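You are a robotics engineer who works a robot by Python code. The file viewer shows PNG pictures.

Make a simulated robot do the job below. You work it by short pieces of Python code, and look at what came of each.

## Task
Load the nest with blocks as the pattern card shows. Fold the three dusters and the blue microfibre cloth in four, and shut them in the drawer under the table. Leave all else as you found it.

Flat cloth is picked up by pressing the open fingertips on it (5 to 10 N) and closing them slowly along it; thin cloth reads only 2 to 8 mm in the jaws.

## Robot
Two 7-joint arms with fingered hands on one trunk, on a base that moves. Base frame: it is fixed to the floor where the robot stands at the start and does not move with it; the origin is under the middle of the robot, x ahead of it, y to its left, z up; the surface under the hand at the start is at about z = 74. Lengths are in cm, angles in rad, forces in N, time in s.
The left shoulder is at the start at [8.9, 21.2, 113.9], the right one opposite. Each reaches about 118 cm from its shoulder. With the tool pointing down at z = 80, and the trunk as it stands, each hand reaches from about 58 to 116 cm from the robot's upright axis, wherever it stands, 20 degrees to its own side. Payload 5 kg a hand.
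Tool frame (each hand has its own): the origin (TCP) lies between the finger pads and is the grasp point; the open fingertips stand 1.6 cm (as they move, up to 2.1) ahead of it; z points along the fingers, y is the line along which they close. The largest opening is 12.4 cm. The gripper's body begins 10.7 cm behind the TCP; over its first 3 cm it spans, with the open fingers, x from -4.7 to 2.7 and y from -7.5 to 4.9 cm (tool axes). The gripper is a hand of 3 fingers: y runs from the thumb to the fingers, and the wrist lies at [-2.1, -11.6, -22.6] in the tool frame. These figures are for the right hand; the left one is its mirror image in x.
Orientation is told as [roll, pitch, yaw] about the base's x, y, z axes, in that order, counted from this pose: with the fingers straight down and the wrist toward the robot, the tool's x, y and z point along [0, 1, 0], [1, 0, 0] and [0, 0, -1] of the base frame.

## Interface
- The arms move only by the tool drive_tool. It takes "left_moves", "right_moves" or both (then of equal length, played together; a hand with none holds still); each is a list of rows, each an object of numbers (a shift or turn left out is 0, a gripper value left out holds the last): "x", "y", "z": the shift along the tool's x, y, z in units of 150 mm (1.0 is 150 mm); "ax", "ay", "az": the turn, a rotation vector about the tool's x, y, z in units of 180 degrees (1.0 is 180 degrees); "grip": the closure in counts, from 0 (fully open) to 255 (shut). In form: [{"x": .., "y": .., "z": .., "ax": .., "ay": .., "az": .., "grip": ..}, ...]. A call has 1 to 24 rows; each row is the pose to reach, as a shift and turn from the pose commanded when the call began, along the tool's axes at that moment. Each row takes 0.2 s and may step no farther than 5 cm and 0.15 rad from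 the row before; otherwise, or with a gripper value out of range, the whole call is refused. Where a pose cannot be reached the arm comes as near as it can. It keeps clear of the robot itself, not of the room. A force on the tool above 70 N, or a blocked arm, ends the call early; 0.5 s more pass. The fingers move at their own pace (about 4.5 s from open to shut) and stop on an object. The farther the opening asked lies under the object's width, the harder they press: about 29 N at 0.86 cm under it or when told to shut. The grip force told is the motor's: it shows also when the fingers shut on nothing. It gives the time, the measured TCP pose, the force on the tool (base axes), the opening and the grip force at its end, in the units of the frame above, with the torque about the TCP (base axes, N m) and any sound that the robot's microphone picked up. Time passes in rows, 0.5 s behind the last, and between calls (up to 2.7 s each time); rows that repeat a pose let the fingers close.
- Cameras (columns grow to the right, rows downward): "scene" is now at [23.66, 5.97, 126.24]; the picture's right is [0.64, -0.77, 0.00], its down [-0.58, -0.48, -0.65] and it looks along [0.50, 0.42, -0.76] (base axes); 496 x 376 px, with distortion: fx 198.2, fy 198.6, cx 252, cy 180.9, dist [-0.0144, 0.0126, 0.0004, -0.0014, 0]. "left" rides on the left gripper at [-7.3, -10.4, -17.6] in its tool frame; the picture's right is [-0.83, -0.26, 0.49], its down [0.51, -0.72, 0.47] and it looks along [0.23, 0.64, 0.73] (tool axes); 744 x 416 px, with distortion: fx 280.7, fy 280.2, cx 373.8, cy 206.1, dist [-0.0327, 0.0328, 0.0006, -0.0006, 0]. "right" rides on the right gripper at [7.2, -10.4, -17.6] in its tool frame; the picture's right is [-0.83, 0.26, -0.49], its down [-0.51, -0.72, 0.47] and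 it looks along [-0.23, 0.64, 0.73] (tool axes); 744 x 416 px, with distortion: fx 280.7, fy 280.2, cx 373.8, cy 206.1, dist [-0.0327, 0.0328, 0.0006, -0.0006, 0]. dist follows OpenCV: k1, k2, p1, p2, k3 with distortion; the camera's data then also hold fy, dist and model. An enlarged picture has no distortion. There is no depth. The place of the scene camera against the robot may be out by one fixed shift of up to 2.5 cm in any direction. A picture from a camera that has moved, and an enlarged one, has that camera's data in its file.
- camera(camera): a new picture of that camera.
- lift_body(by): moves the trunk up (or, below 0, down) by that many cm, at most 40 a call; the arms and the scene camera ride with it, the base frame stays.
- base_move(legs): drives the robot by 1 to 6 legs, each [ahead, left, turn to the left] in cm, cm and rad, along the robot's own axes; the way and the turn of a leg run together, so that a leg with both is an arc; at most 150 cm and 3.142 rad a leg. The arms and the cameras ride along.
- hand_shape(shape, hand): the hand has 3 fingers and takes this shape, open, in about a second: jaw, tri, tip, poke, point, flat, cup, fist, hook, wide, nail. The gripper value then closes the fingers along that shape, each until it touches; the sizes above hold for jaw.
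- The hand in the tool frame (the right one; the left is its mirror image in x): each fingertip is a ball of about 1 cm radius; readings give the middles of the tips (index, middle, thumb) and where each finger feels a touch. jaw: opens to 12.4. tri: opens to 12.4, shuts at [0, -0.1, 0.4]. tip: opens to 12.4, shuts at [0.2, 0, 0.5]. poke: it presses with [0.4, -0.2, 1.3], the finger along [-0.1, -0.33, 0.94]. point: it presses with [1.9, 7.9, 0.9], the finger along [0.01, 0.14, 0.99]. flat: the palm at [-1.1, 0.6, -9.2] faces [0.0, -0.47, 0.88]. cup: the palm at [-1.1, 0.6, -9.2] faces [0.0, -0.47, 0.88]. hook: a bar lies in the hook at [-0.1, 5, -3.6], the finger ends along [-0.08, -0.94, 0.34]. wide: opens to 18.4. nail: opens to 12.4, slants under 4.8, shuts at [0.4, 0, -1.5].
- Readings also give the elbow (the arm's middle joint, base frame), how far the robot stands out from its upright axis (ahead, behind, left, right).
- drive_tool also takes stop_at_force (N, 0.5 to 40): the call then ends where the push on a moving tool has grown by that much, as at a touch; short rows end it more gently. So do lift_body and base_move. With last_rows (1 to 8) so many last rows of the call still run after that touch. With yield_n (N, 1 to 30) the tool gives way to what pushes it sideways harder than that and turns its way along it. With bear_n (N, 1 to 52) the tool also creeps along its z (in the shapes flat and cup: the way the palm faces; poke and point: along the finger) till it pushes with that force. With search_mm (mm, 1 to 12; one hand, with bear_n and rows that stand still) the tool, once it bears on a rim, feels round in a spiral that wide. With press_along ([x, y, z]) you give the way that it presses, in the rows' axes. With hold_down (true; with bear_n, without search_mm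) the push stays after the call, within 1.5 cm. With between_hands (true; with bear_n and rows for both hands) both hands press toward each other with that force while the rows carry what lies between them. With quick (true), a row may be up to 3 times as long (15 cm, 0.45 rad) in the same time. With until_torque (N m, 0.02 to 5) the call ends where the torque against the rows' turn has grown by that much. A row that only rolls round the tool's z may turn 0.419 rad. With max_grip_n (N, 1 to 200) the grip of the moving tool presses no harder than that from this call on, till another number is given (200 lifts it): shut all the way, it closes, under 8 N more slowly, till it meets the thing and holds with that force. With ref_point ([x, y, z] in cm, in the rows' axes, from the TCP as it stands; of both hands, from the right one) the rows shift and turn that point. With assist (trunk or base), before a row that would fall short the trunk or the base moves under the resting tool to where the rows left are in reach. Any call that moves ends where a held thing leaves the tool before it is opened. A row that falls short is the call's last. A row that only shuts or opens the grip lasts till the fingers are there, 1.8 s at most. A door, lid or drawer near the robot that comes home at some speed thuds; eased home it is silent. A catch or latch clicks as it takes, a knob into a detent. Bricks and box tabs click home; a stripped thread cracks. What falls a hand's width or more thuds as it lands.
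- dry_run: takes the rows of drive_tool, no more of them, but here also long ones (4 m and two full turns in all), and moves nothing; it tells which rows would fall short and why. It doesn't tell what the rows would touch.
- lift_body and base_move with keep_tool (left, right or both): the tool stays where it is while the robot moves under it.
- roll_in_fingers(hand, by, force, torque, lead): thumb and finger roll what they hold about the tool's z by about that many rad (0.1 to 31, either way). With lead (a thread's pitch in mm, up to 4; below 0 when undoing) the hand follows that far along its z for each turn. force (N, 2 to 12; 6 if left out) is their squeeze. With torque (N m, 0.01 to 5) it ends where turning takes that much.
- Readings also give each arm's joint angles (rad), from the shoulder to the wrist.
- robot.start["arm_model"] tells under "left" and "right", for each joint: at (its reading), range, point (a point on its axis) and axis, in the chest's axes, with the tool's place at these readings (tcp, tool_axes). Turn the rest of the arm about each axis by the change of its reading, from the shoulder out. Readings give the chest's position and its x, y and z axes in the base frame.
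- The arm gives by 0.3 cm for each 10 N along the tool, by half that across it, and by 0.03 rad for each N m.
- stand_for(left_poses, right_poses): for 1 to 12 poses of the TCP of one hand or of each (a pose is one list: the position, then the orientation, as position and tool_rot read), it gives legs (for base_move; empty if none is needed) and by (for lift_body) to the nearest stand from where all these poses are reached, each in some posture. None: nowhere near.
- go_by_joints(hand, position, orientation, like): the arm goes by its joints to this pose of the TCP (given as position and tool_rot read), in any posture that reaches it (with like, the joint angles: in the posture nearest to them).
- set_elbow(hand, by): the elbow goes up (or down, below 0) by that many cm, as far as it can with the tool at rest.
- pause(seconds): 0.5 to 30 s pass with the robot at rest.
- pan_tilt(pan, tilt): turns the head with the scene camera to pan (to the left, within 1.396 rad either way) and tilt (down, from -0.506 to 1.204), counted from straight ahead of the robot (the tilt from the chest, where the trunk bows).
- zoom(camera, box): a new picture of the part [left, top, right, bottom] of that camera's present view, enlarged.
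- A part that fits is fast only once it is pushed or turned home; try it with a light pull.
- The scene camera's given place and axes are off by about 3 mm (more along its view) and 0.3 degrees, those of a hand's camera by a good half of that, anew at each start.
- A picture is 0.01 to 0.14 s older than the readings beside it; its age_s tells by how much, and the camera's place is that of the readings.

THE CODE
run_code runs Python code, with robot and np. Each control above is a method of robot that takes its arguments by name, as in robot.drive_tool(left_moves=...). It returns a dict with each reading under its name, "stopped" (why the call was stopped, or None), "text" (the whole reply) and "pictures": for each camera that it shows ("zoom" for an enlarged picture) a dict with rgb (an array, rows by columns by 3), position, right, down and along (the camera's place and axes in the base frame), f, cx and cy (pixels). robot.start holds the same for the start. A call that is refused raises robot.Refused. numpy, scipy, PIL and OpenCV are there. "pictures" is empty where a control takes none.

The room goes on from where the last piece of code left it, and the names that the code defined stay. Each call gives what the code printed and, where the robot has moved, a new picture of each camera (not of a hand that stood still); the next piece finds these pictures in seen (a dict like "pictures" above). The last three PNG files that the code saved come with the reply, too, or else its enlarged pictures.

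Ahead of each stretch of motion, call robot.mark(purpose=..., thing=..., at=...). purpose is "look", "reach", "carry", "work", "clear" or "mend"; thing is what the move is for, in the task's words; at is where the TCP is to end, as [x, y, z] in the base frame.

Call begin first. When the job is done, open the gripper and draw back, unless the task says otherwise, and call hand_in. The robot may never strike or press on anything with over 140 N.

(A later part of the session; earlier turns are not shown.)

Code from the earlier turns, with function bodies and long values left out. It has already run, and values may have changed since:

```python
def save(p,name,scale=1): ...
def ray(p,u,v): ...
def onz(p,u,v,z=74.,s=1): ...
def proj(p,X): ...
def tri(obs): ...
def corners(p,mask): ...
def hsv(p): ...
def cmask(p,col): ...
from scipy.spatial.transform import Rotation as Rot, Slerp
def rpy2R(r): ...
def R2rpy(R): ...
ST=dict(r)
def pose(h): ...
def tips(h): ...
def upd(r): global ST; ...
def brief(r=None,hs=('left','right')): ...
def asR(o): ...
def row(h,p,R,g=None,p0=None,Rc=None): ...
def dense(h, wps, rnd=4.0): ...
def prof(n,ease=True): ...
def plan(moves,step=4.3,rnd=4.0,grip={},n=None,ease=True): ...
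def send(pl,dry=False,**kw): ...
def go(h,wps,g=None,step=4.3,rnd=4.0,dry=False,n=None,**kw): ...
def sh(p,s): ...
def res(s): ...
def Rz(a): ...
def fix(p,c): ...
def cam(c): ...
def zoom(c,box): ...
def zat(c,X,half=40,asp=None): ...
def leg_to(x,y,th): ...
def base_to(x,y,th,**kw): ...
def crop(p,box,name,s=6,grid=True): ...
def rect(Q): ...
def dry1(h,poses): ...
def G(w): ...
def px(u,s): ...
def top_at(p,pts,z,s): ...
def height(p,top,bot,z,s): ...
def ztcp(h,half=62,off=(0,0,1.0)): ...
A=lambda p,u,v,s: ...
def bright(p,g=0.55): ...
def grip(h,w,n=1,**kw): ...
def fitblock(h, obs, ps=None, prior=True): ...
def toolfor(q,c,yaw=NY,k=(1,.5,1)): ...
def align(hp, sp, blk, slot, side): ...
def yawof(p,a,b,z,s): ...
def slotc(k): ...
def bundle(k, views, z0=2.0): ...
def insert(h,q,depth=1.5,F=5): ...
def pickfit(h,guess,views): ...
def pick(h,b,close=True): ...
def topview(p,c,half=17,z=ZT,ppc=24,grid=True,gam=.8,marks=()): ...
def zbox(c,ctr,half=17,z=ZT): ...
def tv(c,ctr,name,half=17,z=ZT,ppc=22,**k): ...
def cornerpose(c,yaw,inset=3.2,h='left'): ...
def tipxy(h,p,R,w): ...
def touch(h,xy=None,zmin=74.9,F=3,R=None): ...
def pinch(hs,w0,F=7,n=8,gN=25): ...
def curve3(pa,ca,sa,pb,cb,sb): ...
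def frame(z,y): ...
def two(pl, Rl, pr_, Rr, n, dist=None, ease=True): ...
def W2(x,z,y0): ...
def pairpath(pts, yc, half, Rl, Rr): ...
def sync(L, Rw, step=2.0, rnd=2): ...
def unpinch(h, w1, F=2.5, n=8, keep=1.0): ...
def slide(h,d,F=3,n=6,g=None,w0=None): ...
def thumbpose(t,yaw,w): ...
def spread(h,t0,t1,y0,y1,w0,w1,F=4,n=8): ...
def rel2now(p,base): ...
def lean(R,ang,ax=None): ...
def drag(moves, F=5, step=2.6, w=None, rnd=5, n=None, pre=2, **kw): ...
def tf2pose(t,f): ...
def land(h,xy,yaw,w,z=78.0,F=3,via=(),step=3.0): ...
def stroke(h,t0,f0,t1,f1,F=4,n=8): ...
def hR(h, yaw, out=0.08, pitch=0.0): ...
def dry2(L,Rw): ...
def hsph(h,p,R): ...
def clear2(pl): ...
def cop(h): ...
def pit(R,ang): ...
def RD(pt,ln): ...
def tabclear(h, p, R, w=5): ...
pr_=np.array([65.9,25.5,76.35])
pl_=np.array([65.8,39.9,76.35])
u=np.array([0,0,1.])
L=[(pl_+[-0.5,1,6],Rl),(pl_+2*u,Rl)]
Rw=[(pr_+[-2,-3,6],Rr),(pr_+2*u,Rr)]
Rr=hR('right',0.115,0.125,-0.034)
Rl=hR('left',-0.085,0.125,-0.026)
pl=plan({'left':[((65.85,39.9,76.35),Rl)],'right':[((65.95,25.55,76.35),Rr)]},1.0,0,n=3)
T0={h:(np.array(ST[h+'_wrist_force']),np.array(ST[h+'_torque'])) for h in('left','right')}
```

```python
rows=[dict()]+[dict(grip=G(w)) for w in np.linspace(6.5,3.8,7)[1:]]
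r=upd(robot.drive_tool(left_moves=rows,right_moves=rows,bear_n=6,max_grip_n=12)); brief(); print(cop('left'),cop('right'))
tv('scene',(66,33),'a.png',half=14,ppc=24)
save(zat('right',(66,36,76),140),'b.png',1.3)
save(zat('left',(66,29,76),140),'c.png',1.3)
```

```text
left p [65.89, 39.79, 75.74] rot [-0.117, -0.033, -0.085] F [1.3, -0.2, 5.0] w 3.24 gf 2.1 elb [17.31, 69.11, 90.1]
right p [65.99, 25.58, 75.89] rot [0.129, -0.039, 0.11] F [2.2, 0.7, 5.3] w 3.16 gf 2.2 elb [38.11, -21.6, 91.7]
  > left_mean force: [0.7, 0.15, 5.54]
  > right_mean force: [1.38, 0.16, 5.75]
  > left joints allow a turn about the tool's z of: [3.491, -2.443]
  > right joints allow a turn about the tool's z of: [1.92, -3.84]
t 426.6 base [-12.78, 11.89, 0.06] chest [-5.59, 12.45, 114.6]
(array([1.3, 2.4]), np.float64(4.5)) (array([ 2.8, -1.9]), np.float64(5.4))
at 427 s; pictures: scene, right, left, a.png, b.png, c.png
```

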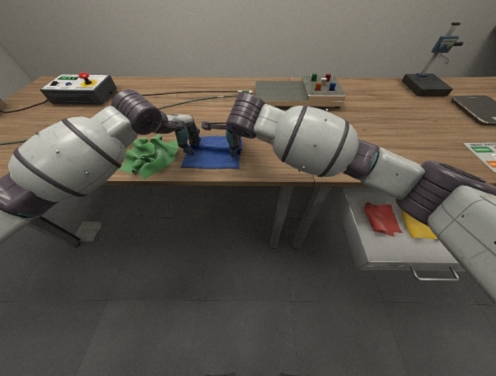

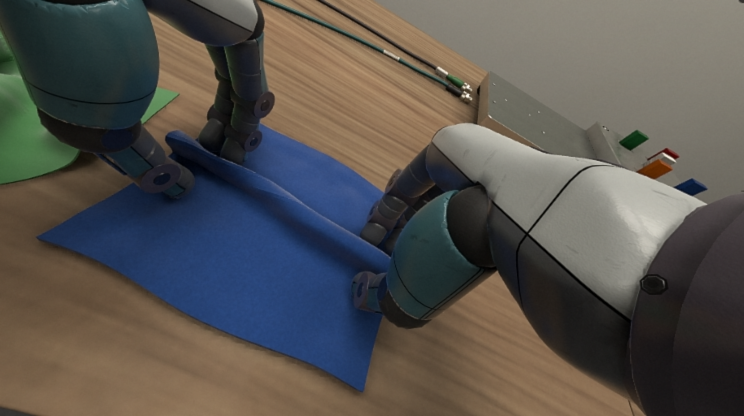

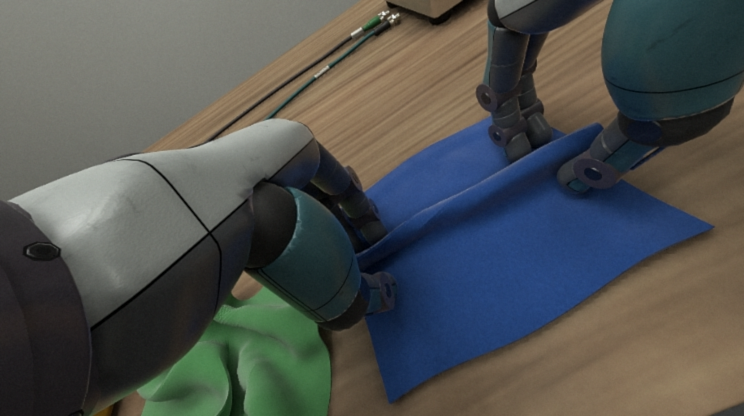

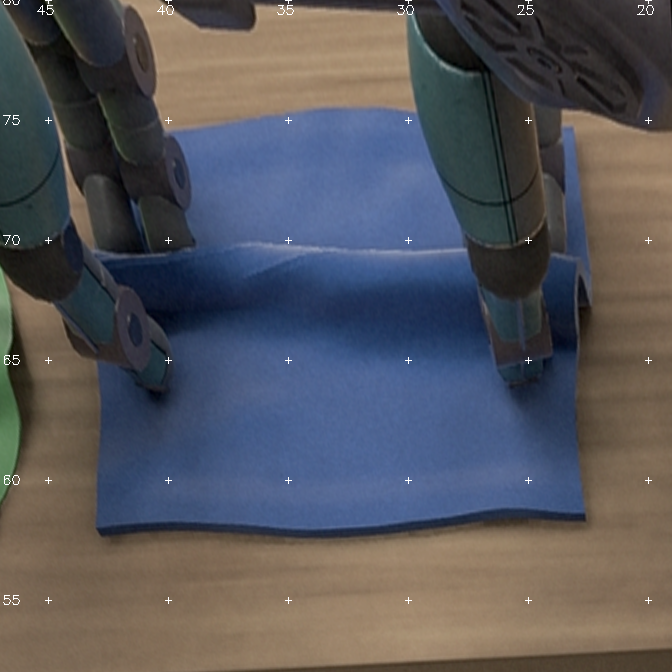

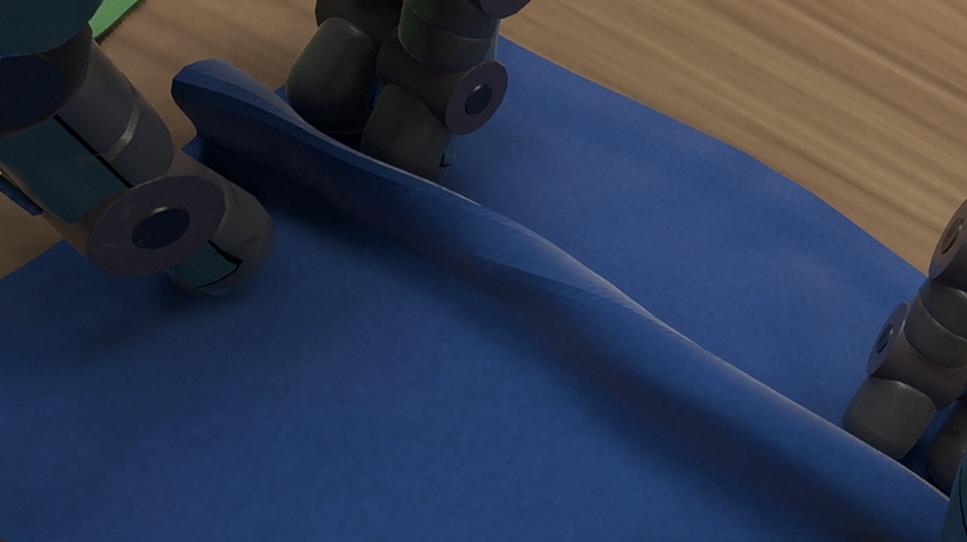

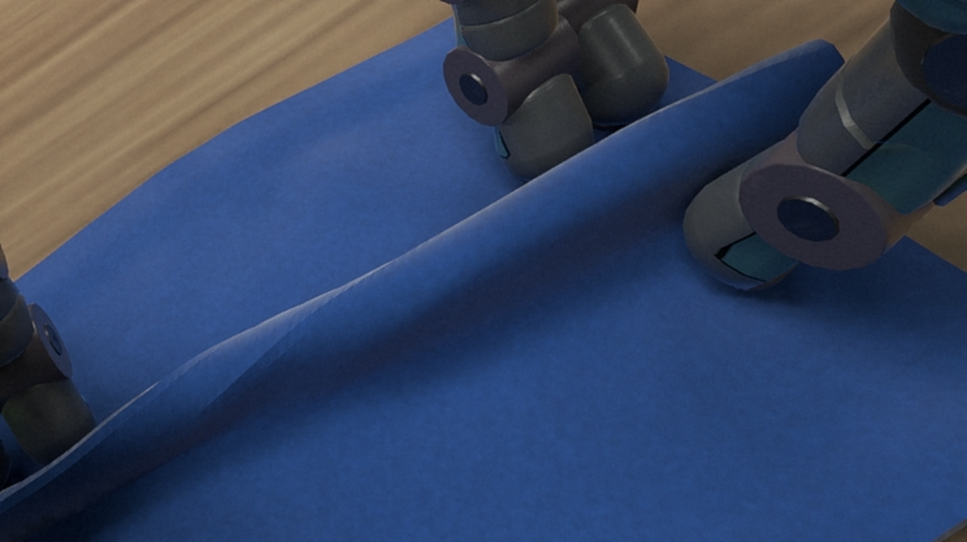

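```python
rows=[dict(grip=G(w)) for w in (3.2,2.6,2.0)]+[dict(grip=255.)]*5
r=upd(robot.drive_tool(left_moves=rows,right_moves=rows,bear_n=4,max_grip_n=10)); brief()
a,Ra=pose('left'); b,Rb=pose('right')
robot.mark(purpose='work',thing='blue microfibre cloth',at=list(b+[-1,-4,11.5]))
pl=plan({'left':[(a+[0,0.05,3],None),(a+[-0.3,-1,8],None),(a+[-1,-3.8,11],None)],'right':[(b+[0,-.05,3],None),(b+[-0.3,-1.3,8],None),(b+[-1,-4.2,11],None)]},1.8,2.5)
r=send(pl); brief()
save(zat('scene',(65,29,82),46),'a.png',1.8)
```

```text
left p [65.89, 39.79, 75.71] rot [-0.118, -0.033, -0.087] F [1.0, -1.2, 4.2] w 1.44 gf 10.1 elb [17.31, 69.11, 90.1]
right p [65.95, 25.64, 75.83] rot [0.129, -0.039, 0.11] F [1.8, 0.7, 4.6] w 1.56 gf 9.7 elb [37.98, -21.49, 91.62]
  > left_mean force: [1.0, -0.66, 4.02]
  > right_mean force: [1.4, 0.98, 3.98]
  > left joints allow a turn about the tool's z of: [3.491, -2.443]
  > right joints allow a turn about the tool's z of: [1.92, -3.84]
t 429.8 base [-12.79, 11.89, 0.06] chest [-5.6, 12.45, 114.6]
left p [64.91, 36.08, 86.63] rot [-0.117, -0.03, -0.086] F [0.2, -2.3, 0.2] w 1.05 gf 10.0 elb [21.1, 68.39, 93.1]
right p [65.06, 21.48, 86.6] rot [0.131, -0.035, 0.108] F [0.5, 2.4, -0.5] w 1.05 gf 9.5 elb [39.0, -25.11, 96.39]
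  > left joints allow a turn about the tool's z of: [3.491, -2.269]
  > right joints allow a turn about the tool's z of: [1.92, -3.84]
t 432.0 base [-12.79, 11.89, 0.06] chest [-5.51, 12.47, 114.54]
at 433 s; pictures: scene, right, left, a.png
```

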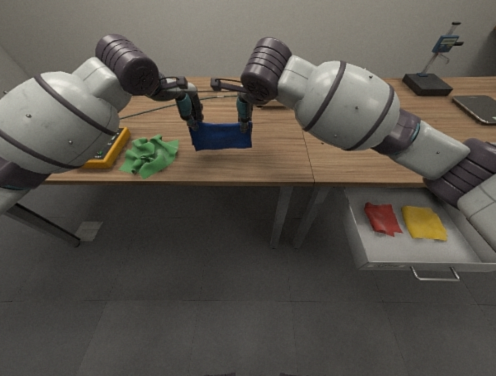

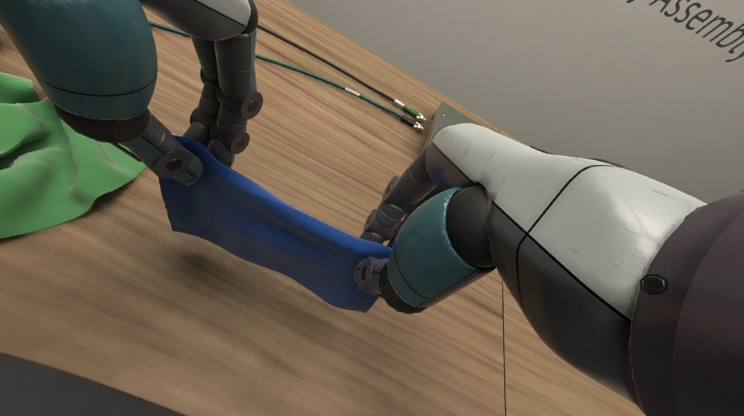

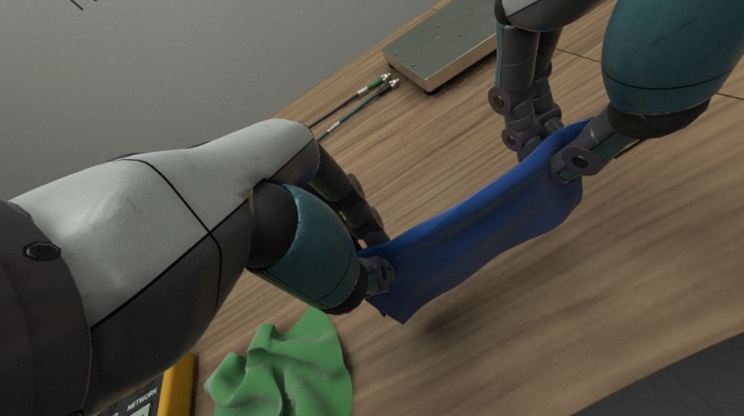

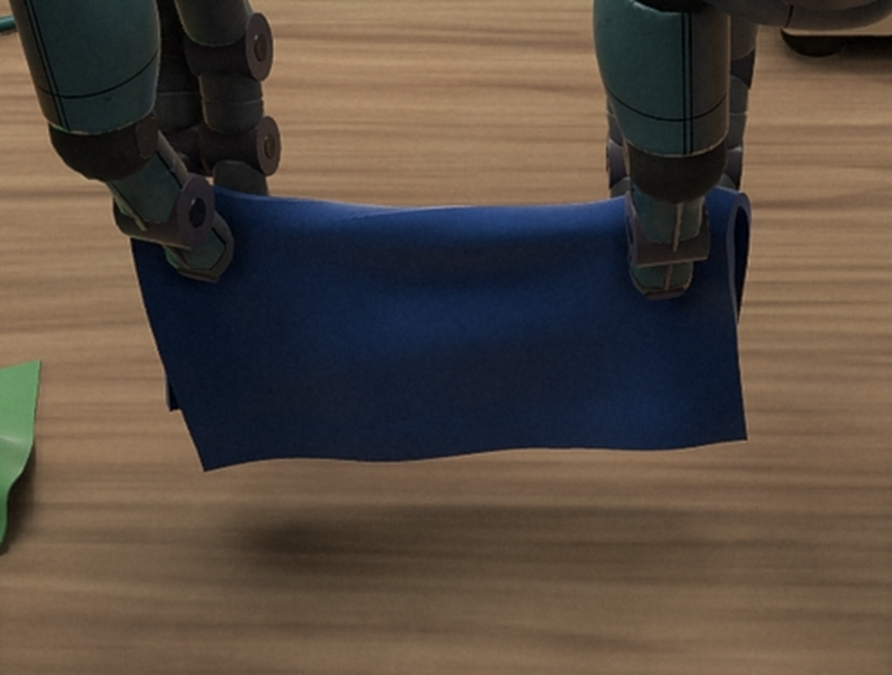

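```python
a,Ra=pose('left'); b,Rb=pose('right')
path=[(0.2,83.2,0.03,-.05),(3.0,80.4,0.1,-.1),(6.2,78.1,0.17,-.1),(8.6,77.0,0.17,-.1)]
L=[(np.array([a[0]+dx,a[1]+s,z]),pit(Ra,pt)) for dx,z,pt,s in path]; Rw=[(np.array([b[0]+dx,b[1]-s,z]),pit(Rb,pt)) for dx,z,pt,s in path]
pl=sync(L,Rw,1.4,1.5); print(clear2(pl))
robot.mark(purpose='work',thing='blue microfibre cloth',at=list(Rw[-1][0]))
r=send(pl); brief()
tv('scene',(70,29),'a.png',half=14,ppc=24)
robot.mark(purpose='clear',thing='blue microfibre cloth',at=[78,21.6,76.8])
out={}
for h,sg in (('left',1),('right',-1)):
    p,R=pose(h); R1=hR(h,0.015-sg*0.1,0.125,0.0); S=Slerp([0,1],Rot.from_matrix([R,R1])); rows=[]; w0=1.0
    for s in np.linspace(0,1,10)[1:]:
        w=w0+(5.5-w0)*s
        rows.append((np.array([p[0]+(w-w0)/2+1.8*s**1.5,p[1],p[2]+(76.9-p[2])*min(1,2*s)]),S(s).as_matrix(),G(w)))
    out[h]=rows
print(clear2(out))
r=send(out); brief()
tv('scene',(70,29),'b.png',half=14,ppc=24)
```

```text
[1.2 1.2 1.2 1.1 1.1 1.1 1.  1.  1.  1.  1.  1. ]
left p [73.44, 35.89, 76.87] rot [-0.139, 0.145, -0.091] F [0.0, -0.6, 0.5] w 1.05 gf 10.1 elb [27.1, 61.7, 91.5]
right p [73.62, 21.55, 77.01] rot [0.145, 0.133, 0.112] F [0.4, 1.0, -0.4] w 1.05 gf 10.3 elb [39.92, -20.31, 94.79]
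  > left joints allow a turn about the tool's z of: [1.92, -2.618]
  > right joints allow a turn about the tool's z of: [2.094, -2.094]
t 435.5 base [-12.79, 11.89, 0.06] chest [-5.51, 12.49, 114.56]
[1.1 1.1 1.  1.  1.  1.  1.  1.  1. ]
left p [77.57, 35.88, 76.96] rot [-0.122, -0.002, -0.085] F [-0.1, -0.1, 0.3] w 5.38 gf 0.1 elb [27.3, 60.92, 90.8]
right p [77.74, 21.58, 76.84] rot [0.127, 0.002, 0.113] F [0.6, -0.1, -0.5] w 5.23 gf 0.1 elb [40.0, -19.7, 94.51]
  > left joints allow a turn about the tool's z of: [1.92, -2.618]
  > right joints allow a turn about the tool's z of: [1.92, -1.92]
t 437.8 base [-12.79, 11.9, 0.06] chest [-5.5, 12.5, 114.56]
at 438 s; pictures: scene, right, left, a.png, b.png
```

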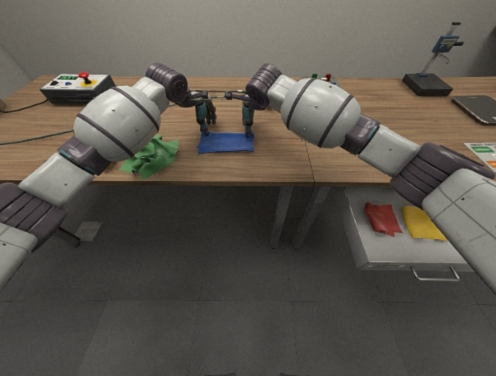

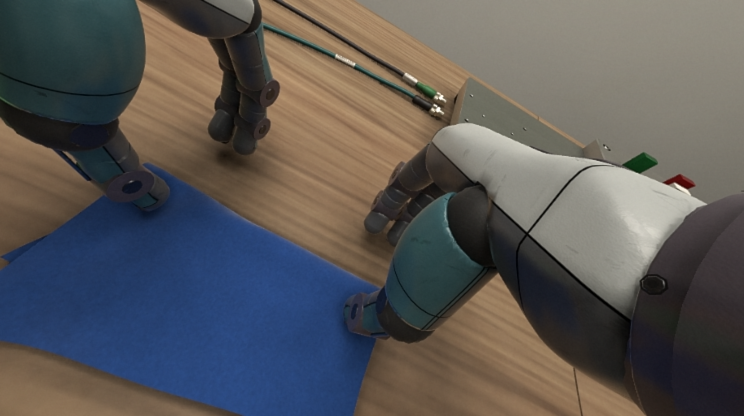

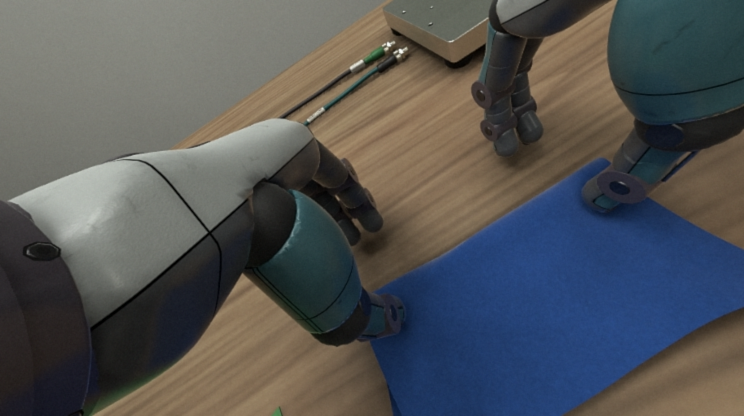

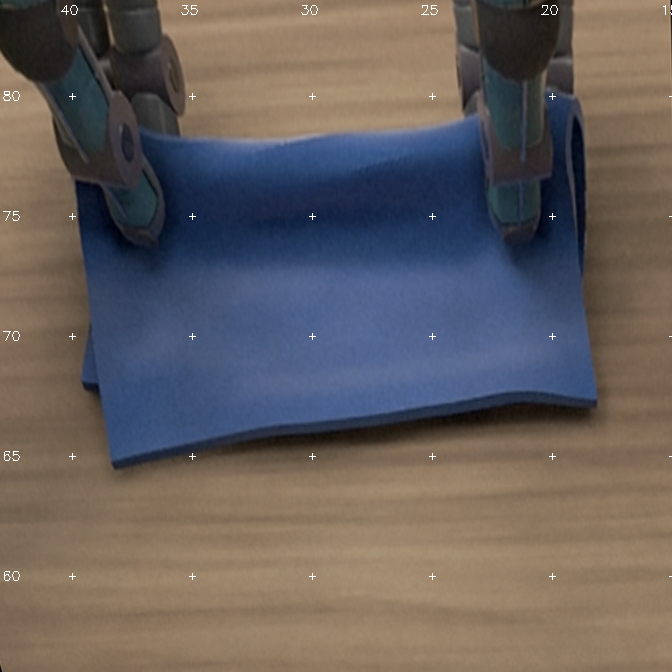

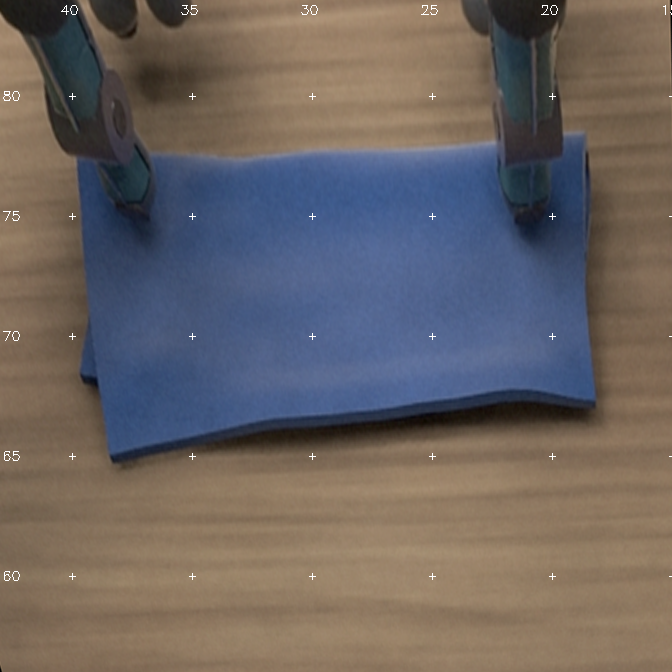

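```python
a,Ra=pose('left'); b,Rb=pose('right')
R2=rpy2R([0,-0.008,1.62])
print(dry1('right',[(b+[-1,0,4],Rb),((72,26,82),[0,0,0.9]),((70.7,28.85,79),R2),((70.7,28.85,76),R2),((68,27,88),R2),((45,0,86),R2),((40,-45,80),RD(0,0)),((40.3,-54,67),RD(0,0)),((40,-46,60.5),RD(0.35,0))]))
pl=plan({'left':[(a+[-1,0.8,4],None),((70,48,86),hR('left',-0.1,0)),((58,54,87),hR('left',0.0,0))],'right':[(b+[-1,0,4],None),((72,26,82),[0,0,0.9]),((70.7,28.85,79),R2)]},4.3,3)
print(clear2(pl)); assert clear2(pl).min()>0.5
pl['right']=[(x,y,None if i<2 else G(8)) for i,(x,y,_) in enumerate(pl['right'])]
robot.mark(purpose='reach',thing='blue microfibre cloth',at=[70.7,28.85,79])
r=send(pl); brief(); print(tips('right'))
tv('scene',(71,29),'a.png',half=14,ppc=24,z=74.6,marks=tips('right')[:,:2])
tv('right',(71,29),'b.png',half=14,ppc=24,z=74.6,marks=tips('right')[:,:2])
save(zat('left',(71,29,75),90),'c.png',1.3)
```

```text
every row is in reach
[ 1.2  2.2  3.8  5.9  8.1 10.  10.7 11.4 12.3 13.  13.9 15.1 16.  16.6]
left p [57.96, 53.99, 86.88] rot [0.001, 0.002, -0.004] F [0.3, 0.4, 0.1] w 5.46 gf 0.1 elb [8.79, 77.6, 100.11]
right p [70.61, 28.81, 79.05] rot [0.0, -0.012, 1.621] F [1.0, 0.0, -0.1] w 7.72 gf 0.0 elb [42.31, -14.31, 97.6]
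  > left joints allow a turn about the tool's z of: [3.491, -2.269]
  > right joints allow a turn about the tool's z of: [3.665, -1.047]
t 441.1 base [-12.79, 11.89, 0.06] chest [-5.49, 12.49, 114.53]
[[69.517 33.617 78.638]
 [71.961 33.8   78.609]
 [70.863 23.78  78.68 ]]
at 441 s; pictures: scene, right, left, a.png, b.png, c.png
```

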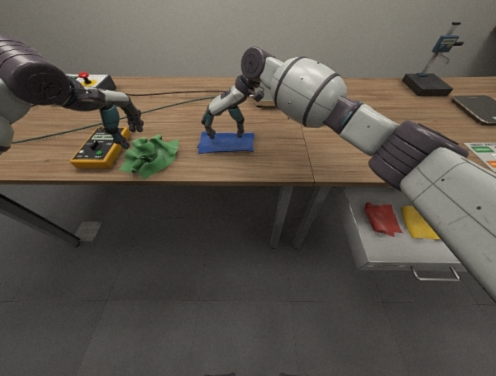

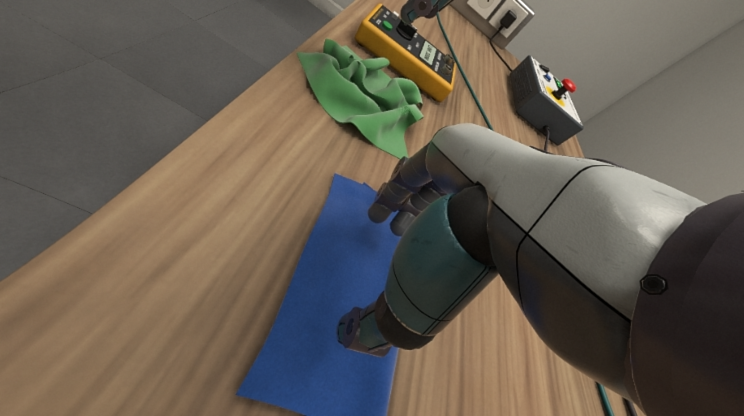

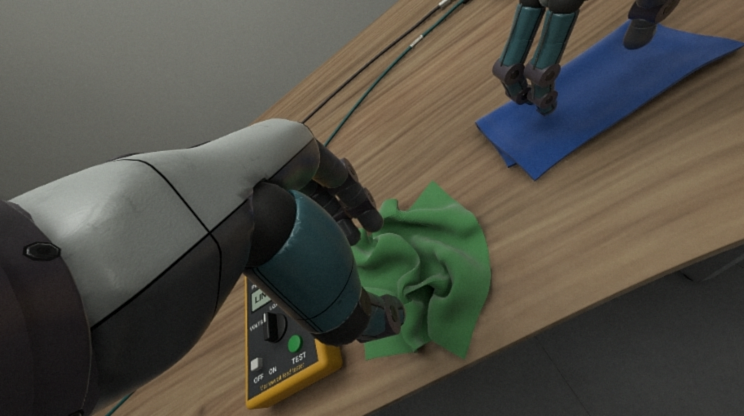

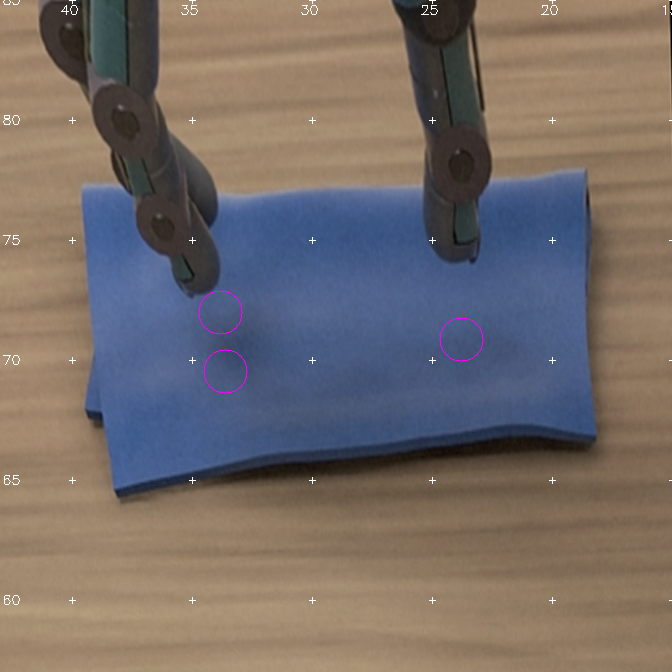

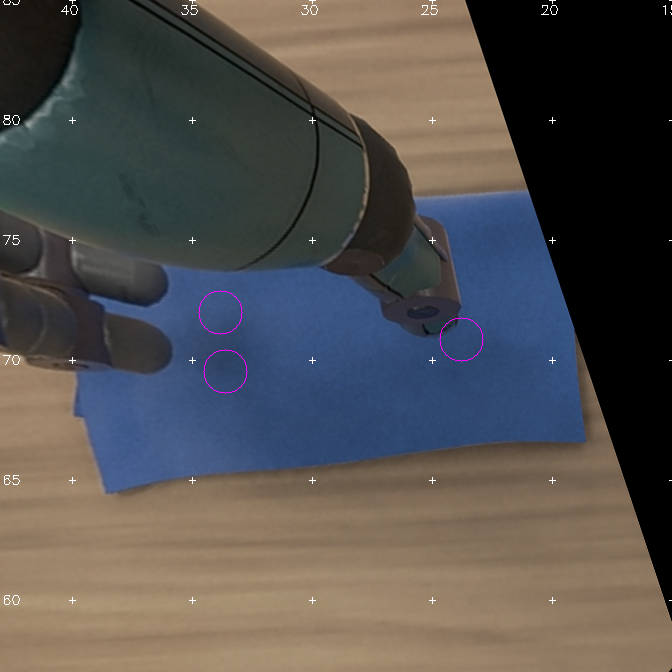

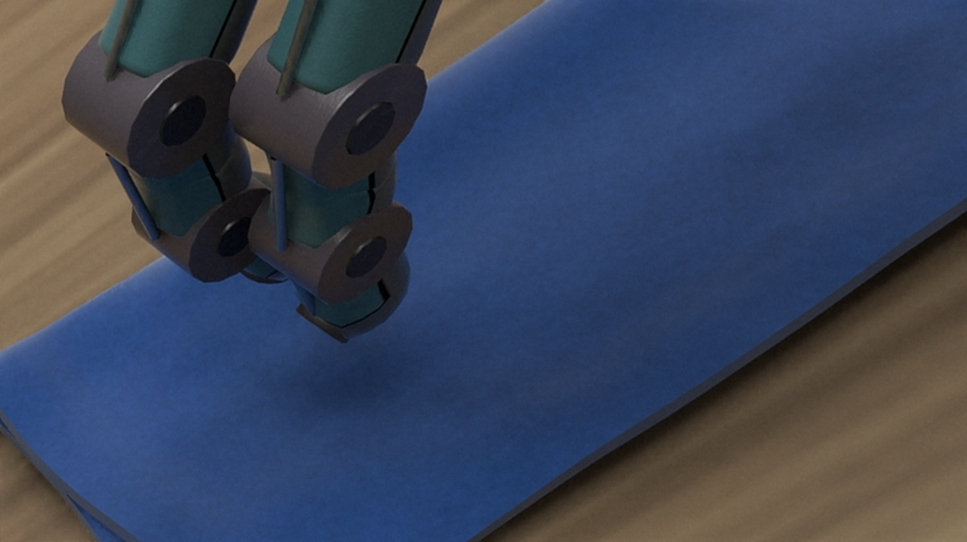

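```python
robot.mark(purpose='work',thing='blue microfibre cloth',at=[71.0,29.1,76.1])
R2=rpy2R([0,-0.014,1.62])
r=go('right',[((71.0,29.1,77.8),R2),((71.0,29.1,76.6),R2)],step=1.2,rnd=.8)
T0={h:(np.array(ST[h+'_wrist_force']),np.array(ST[h+'_torque'])) for h in('left','right')}
r=upd(robot.drive_tool(right_moves=[dict()]*5,bear_n=6)); brief(hs=['right']); print(tips('right'),cop('right'))
c=cop('right')[0]
if abs(c[1])<3.2:
    p,R=pose('right'); ws=np.linspace(8,4.0,9)[1:]
    rows=[dict()]+[row('right',p,rpy2R([0,-0.014-0.02*(i+1)/8,1.62]),G(w)) for i,w in enumerate(ws)]
    r=upd(robot.drive_tool(right_moves=rows,bear_n=6,max_grip_n=12)); brief(hs=['right']); print(cop('right'),tips('right'))
tv('scene',(71,29),'a.png',half=14,ppc=24,z=74.6)
save(zat('left',(71,29,76),90),'c.png',1.3)
```

```text
right p [70.98, 29.1, 76.19] rot [-0.002, -0.01, 1.62] F [1.4, 0.7, 5.6] w 8.11 gf 0.0 elb [41.91, -13.39, 96.29]
  > left_mean force: [0.1, 0.24, 0.37]
  > right_mean force: [1.13, 0.34, 3.52]
  > right joints allow a turn about the tool's z of: [3.665, -0.873]
t 443.8 base [-12.79, 11.89, 0.06] chest [-5.55, 12.48, 114.53]
[[69.749 33.979 75.807]
 [72.337 34.088 75.742]
 [71.187 24.109 75.68 ]] (array([ 0.2, -1.6]), np.float64(5.5))
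right p [70.98, 29.02, 76.1] rot [0.004, -0.033, 1.621] F [1.0, 0.3, 5.0] w 3.59 gf 2.5 elb [41.72, -13.61, 95.9]
  > right joints allow a turn about the tool's z of: [3.665, -0.873]
t 446.1 base [-12.79, 11.89, 0.06] chest [-5.56, 12.48, 114.53]
(array([-0.2, -1. ]), np.float64(4.9)) [[70.095 31.25  75.788]
 [72.35  31.804 75.793]
 [70.885 26.712 75.755]]
at 446 s; pictures: scene, right, a.png, c.png
```

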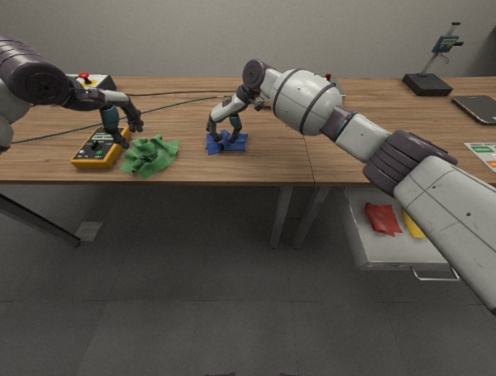

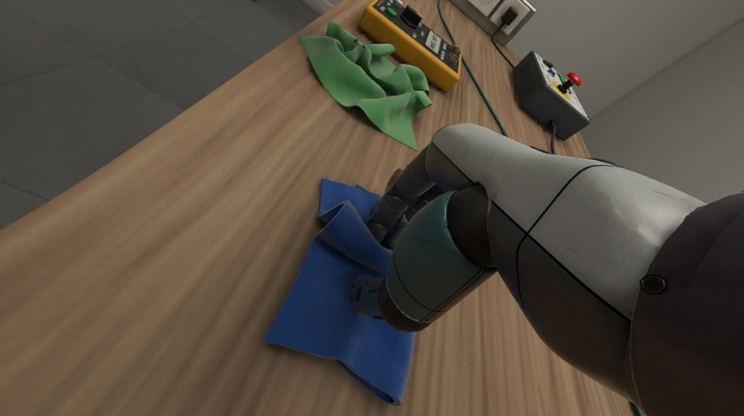

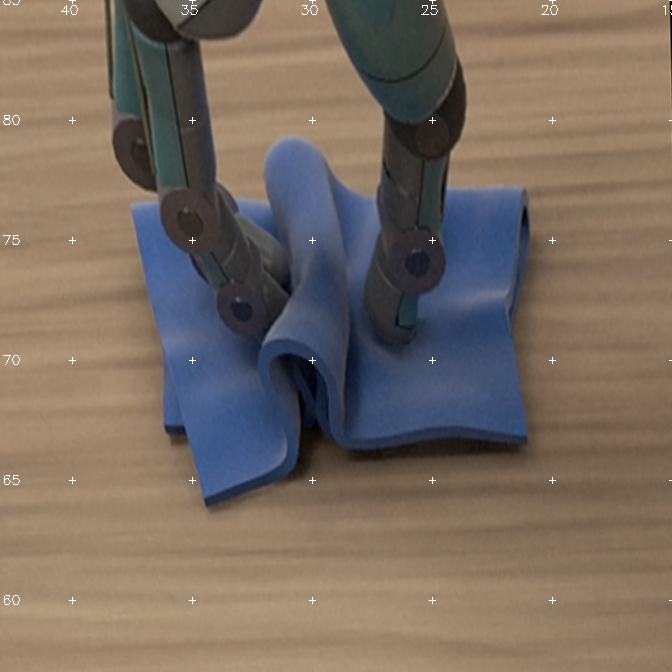

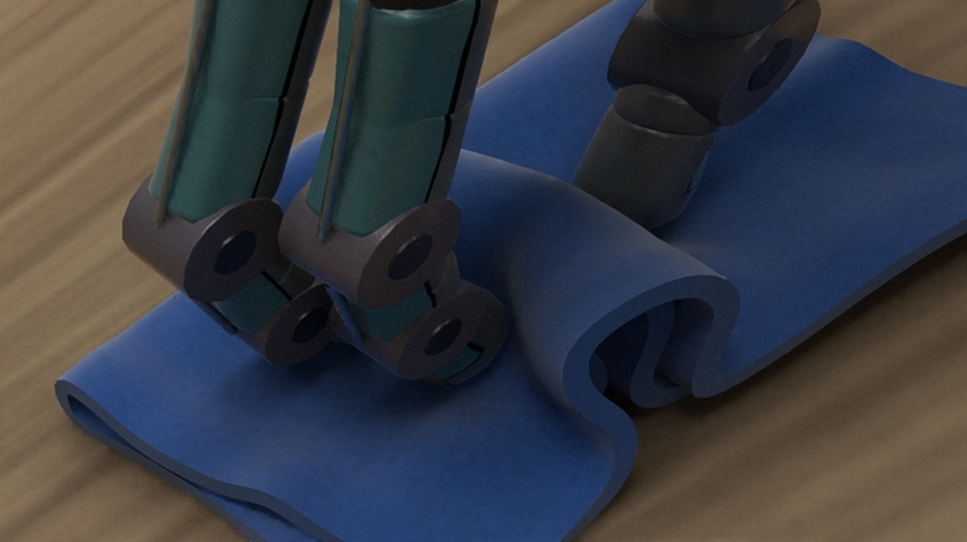

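```python
p,R=pose('right'); rows=[]
for i,w in enumerate((3.5,3.0,2.5,2.0,1.5)):
    rows.append(row('right',p+[0,0.08*(i+1),0],rpy2R([0,-0.034-0.008*(i+1),1.62]),G(w)))
rows+=[dict(rows[-1],grip=255.)]*3
r=upd(robot.drive_tool(right_moves=rows,bear_n=5,max_grip_n=12)); brief(hs=['right'])
robot.mark(purpose='carry',thing='blue microfibre cloth',at=[62,20,87])
b,Rb=pose('right')
r=go('right',[(b+[0,0,4],None),(b+[-1.5,-1,9.5],None),((63,21,87),[0,0,1.626])],step=2.0,rnd=2.5); brief(hs=['right'])
p,_=pose('right')
save(zat('scene',p+[0,0,-3],36),'a.png',1.6)
save(zat('left',p+[0,0,-3],70),'c.png',1.3)
```

```text
right p [70.99, 29.5, 76.11] rot [-0.007, -0.072, 1.622] F [1.0, -0.9, 5.0] w 1.99 gf 11.7 elb [41.4, -13.78, 95.2]
  > left_mean force: [0.11, 0.27, 0.29]
  > right_mean force: [1.0, -0.8, 4.88]
  > right joints allow a turn about the tool's z of: [3.665, -0.873]
t 448.2 base [-12.79, 11.89, 0.06] chest [-5.55, 12.46, 114.53]
right p [63.13, 20.96, 86.69] rot [0.003, -0.003, 1.627] F [0.8, 0.0, 0.0] w 1.17 gf 11.4 elb [39.99, -25.01, 98.99]
  > right joints allow a turn about the tool's z of: [3.316, -2.443]
t 451.0 base [-12.78, 11.89, 0.06] chest [-5.48, 12.5, 114.59]
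Traceback (most recent call last):
  File "code140", line 11, in <module>
    save(zat('left',p+[0,0,-3],70),'c.png',1.3)
         ~~~^^^^^^^^^^^^^^^^^^^^^^
  File "code11", line 12, in zat
    return zoom(c,[round(x) for x in b])
  File "code11", line 8, in zoom
    def zoom(c,box): return fix(robot.zoom(camera=c,box=[float(b) for b in box])['pictures']['zoom'],c)
                                ~~~~~~~~~~^^^^^^^^^^^^^^^^^^^^^^^^^^^^^^^^^^^^^^
Refused: 764.0 is not a number from 0 to 744
at 452 s; pictures: scene, right, a.png
```

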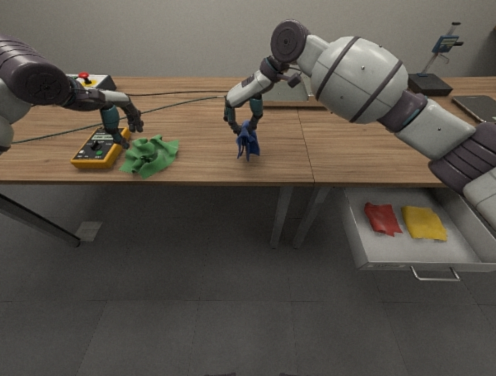

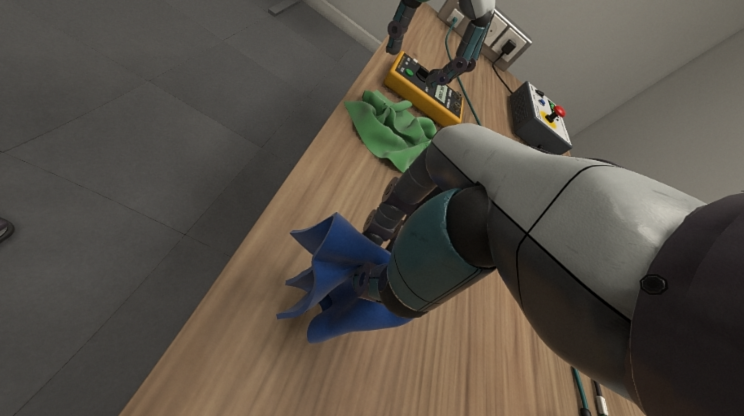

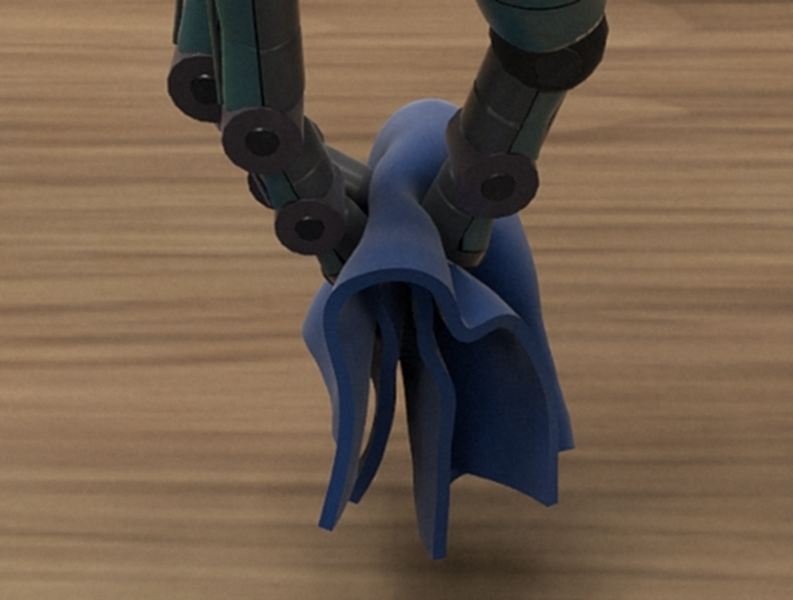

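```python
w1=[((48,-8,86.5),RD(0,0)),((42.5,-45,80),RD(0,0)),((42.3,-53,73),RD(0,0)),((42.3,-53.2,68),RD(0,0))]
w2=[((42.3,-52.8,66),RD(0.05,0)),((42.2,-50,63.8),RD(0.2,0)),((42.1,-47,61.8),RD(0.33,0)),((42.0,-44.8,60.6),RD(0.35,0))]
print(dry1('right',w1+w2))
robot.mark(purpose='carry',thing='blue microfibre cloth',at=[42,-44.8,60.6])
r=go('right',w1,step=3.8,rnd=4); brief(hs=['right'])
save(zat('right',(42.3,-53,62),170),'c.png',1.3)
```

```text
every row is in reach
right p [42.05, -53.17, 67.98] rot [0.001, 0.0, 1.625] F [1.0, 0.0, -0.3] w 1.17 gf 11.8 elb [5.4, -55.59, 108.61]
  > right joints allow a turn about the tool's z of: [2.269, -1.396]
t 457.1 base [-12.79, 11.89, 0.06] chest [-5.51, 12.48, 114.58]
at 458 s; pictures: scene, right, c.png
```

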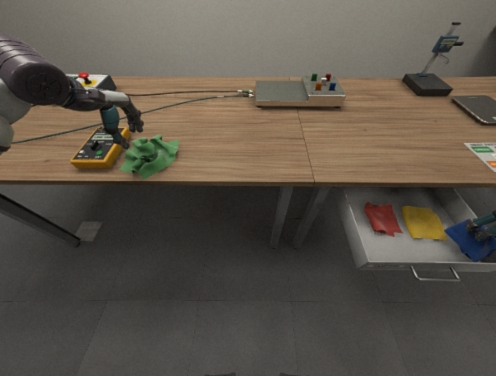

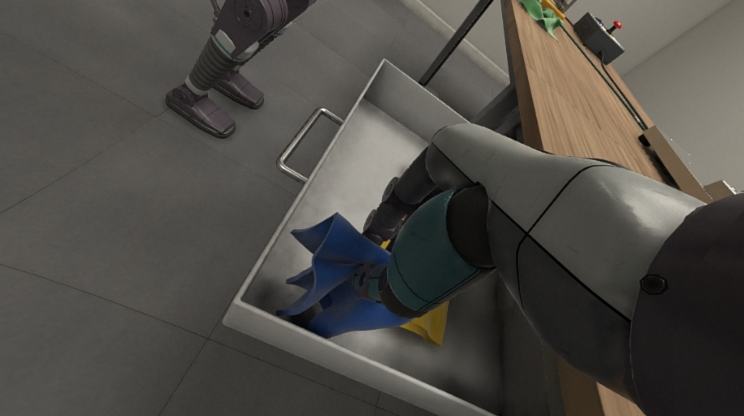

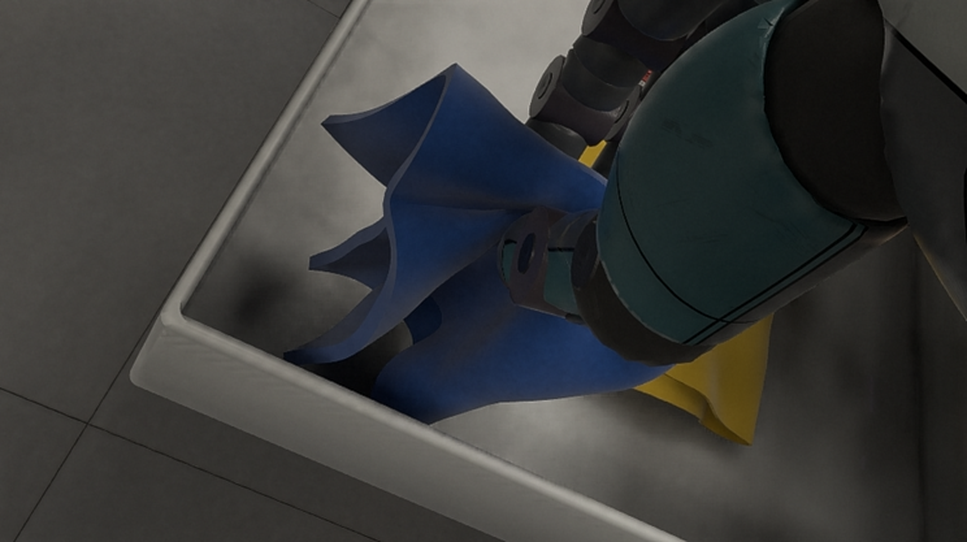

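```python
w2=[((42.1,-52.5,66),RD(0.05,0)),((42.1,-49.6,63.9),RD(0.2,0)),((42.0,-46.5,61.9),RD(0.33,0)),((42.0,-44.2,60.8),RD(0.35,0))]
r=go('right',w2,step=1.5,rnd=2,stop_at_force=6); brief(hs=['right'])
save(bright(zat('scene',(42,-48,59),32),.75),'a.png',1.8)
save(bright(zat('right',(41,-48,59),150),.75),'b.png',1.3)
```

```text
right p [41.98, -44.16, 60.83] rot [0.004, 0.347, 1.623] F [1.0, -0.2, 0.0] w 1.13 gf 12.1 elb [6.29, -55.31, 107.28]
  > right joints allow a turn about the tool's z of: [0.698, -2.094]
t 463.1 base [-12.79, 11.89, 0.06] chest [-5.48, 12.48, 114.49]
at 463 s; pictures: scene, right, a.png, b.png
```

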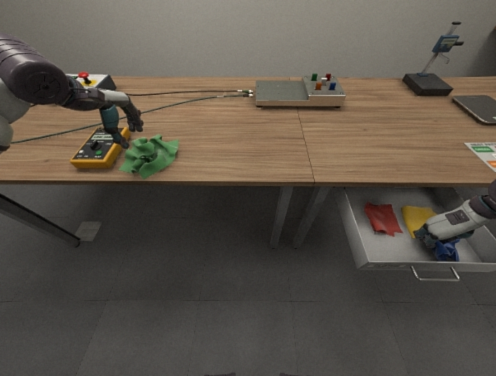

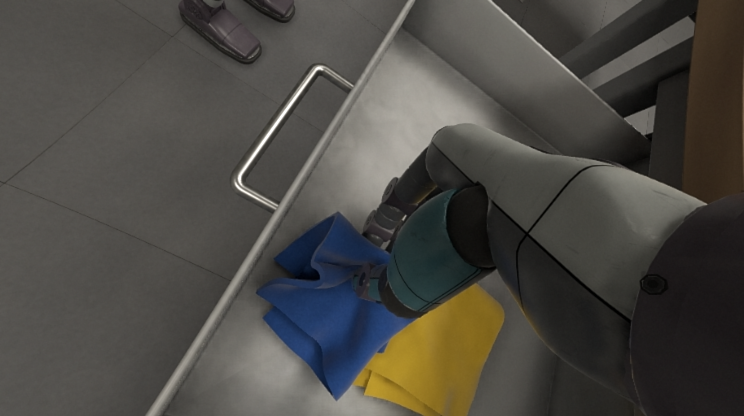

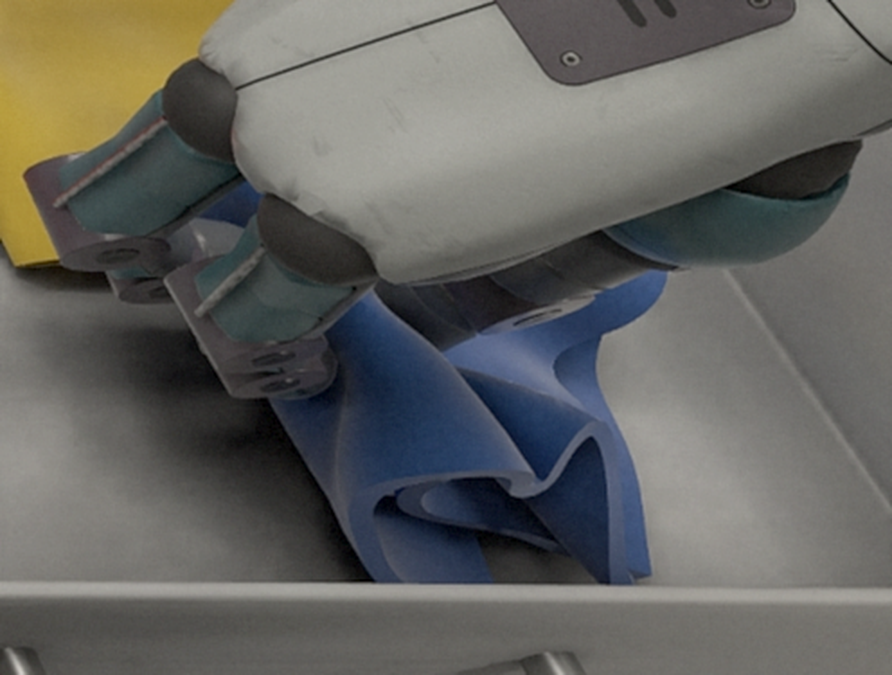

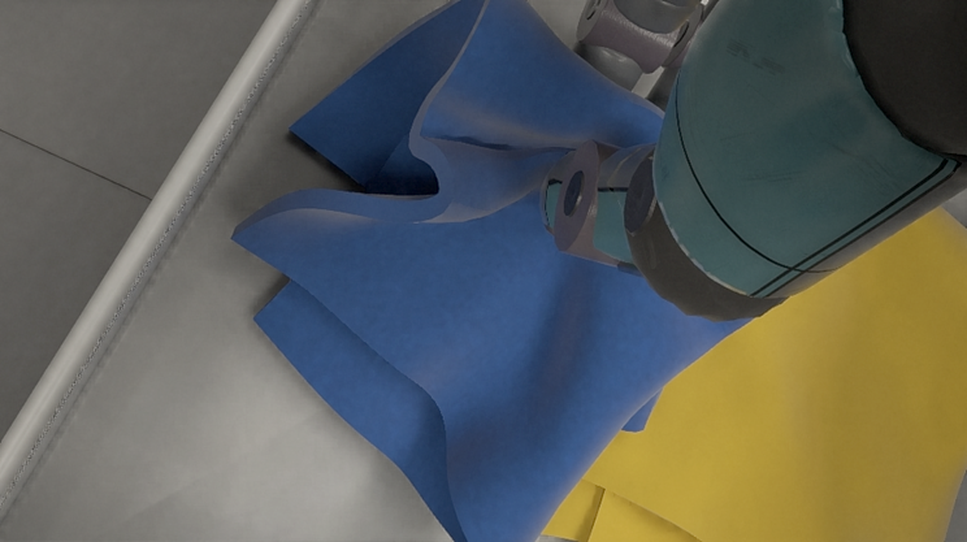

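```python
robot.mark(purpose='clear',thing='blue microfibre cloth',at=[42,-40,60.3])
p,R=pose('right'); R1=RD(0,0)
S=Slerp([0,1],Rot.from_matrix([R,R1])); rows=[]
for s in np.linspace(0,1,11)[1:]:
    w=1.2+(5.8-1.2)*s
    rows.append((p+np.array([0,(w-1.2)/2+2.2*s**1.3,-0.5*s]),S(s).as_matrix(),G(w)))
r=send({'right':rows},stop_at_force=5); brief(hs=['right']); print(tips('right'))
save(bright(zat('scene',(42,-46,59),32),.75),'a.png',1.8)
save(bright(zat('right',(41,-45,59),150),.75),'b.png',1.3)
```

```text
right p [41.95, -39.66, 60.37] rot [-0.004, 0.0, 1.627] F [0.9, 0.0, 0.2] w 5.54 gf 0.0 elb [6.79, -55.01, 105.62]
  > right joints allow a turn about the tool's z of: [0.873, -1.92]
t 465.7 base [-12.79, 11.89, 0.06] chest [-5.49, 12.49, 114.49]
[[ 40.88  -35.914  59.927]
 [ 43.301 -35.698  59.966]
 [ 42.177 -43.674  60.03 ]]
at 466 s; pictures: scene, right, a.png, b.png
```

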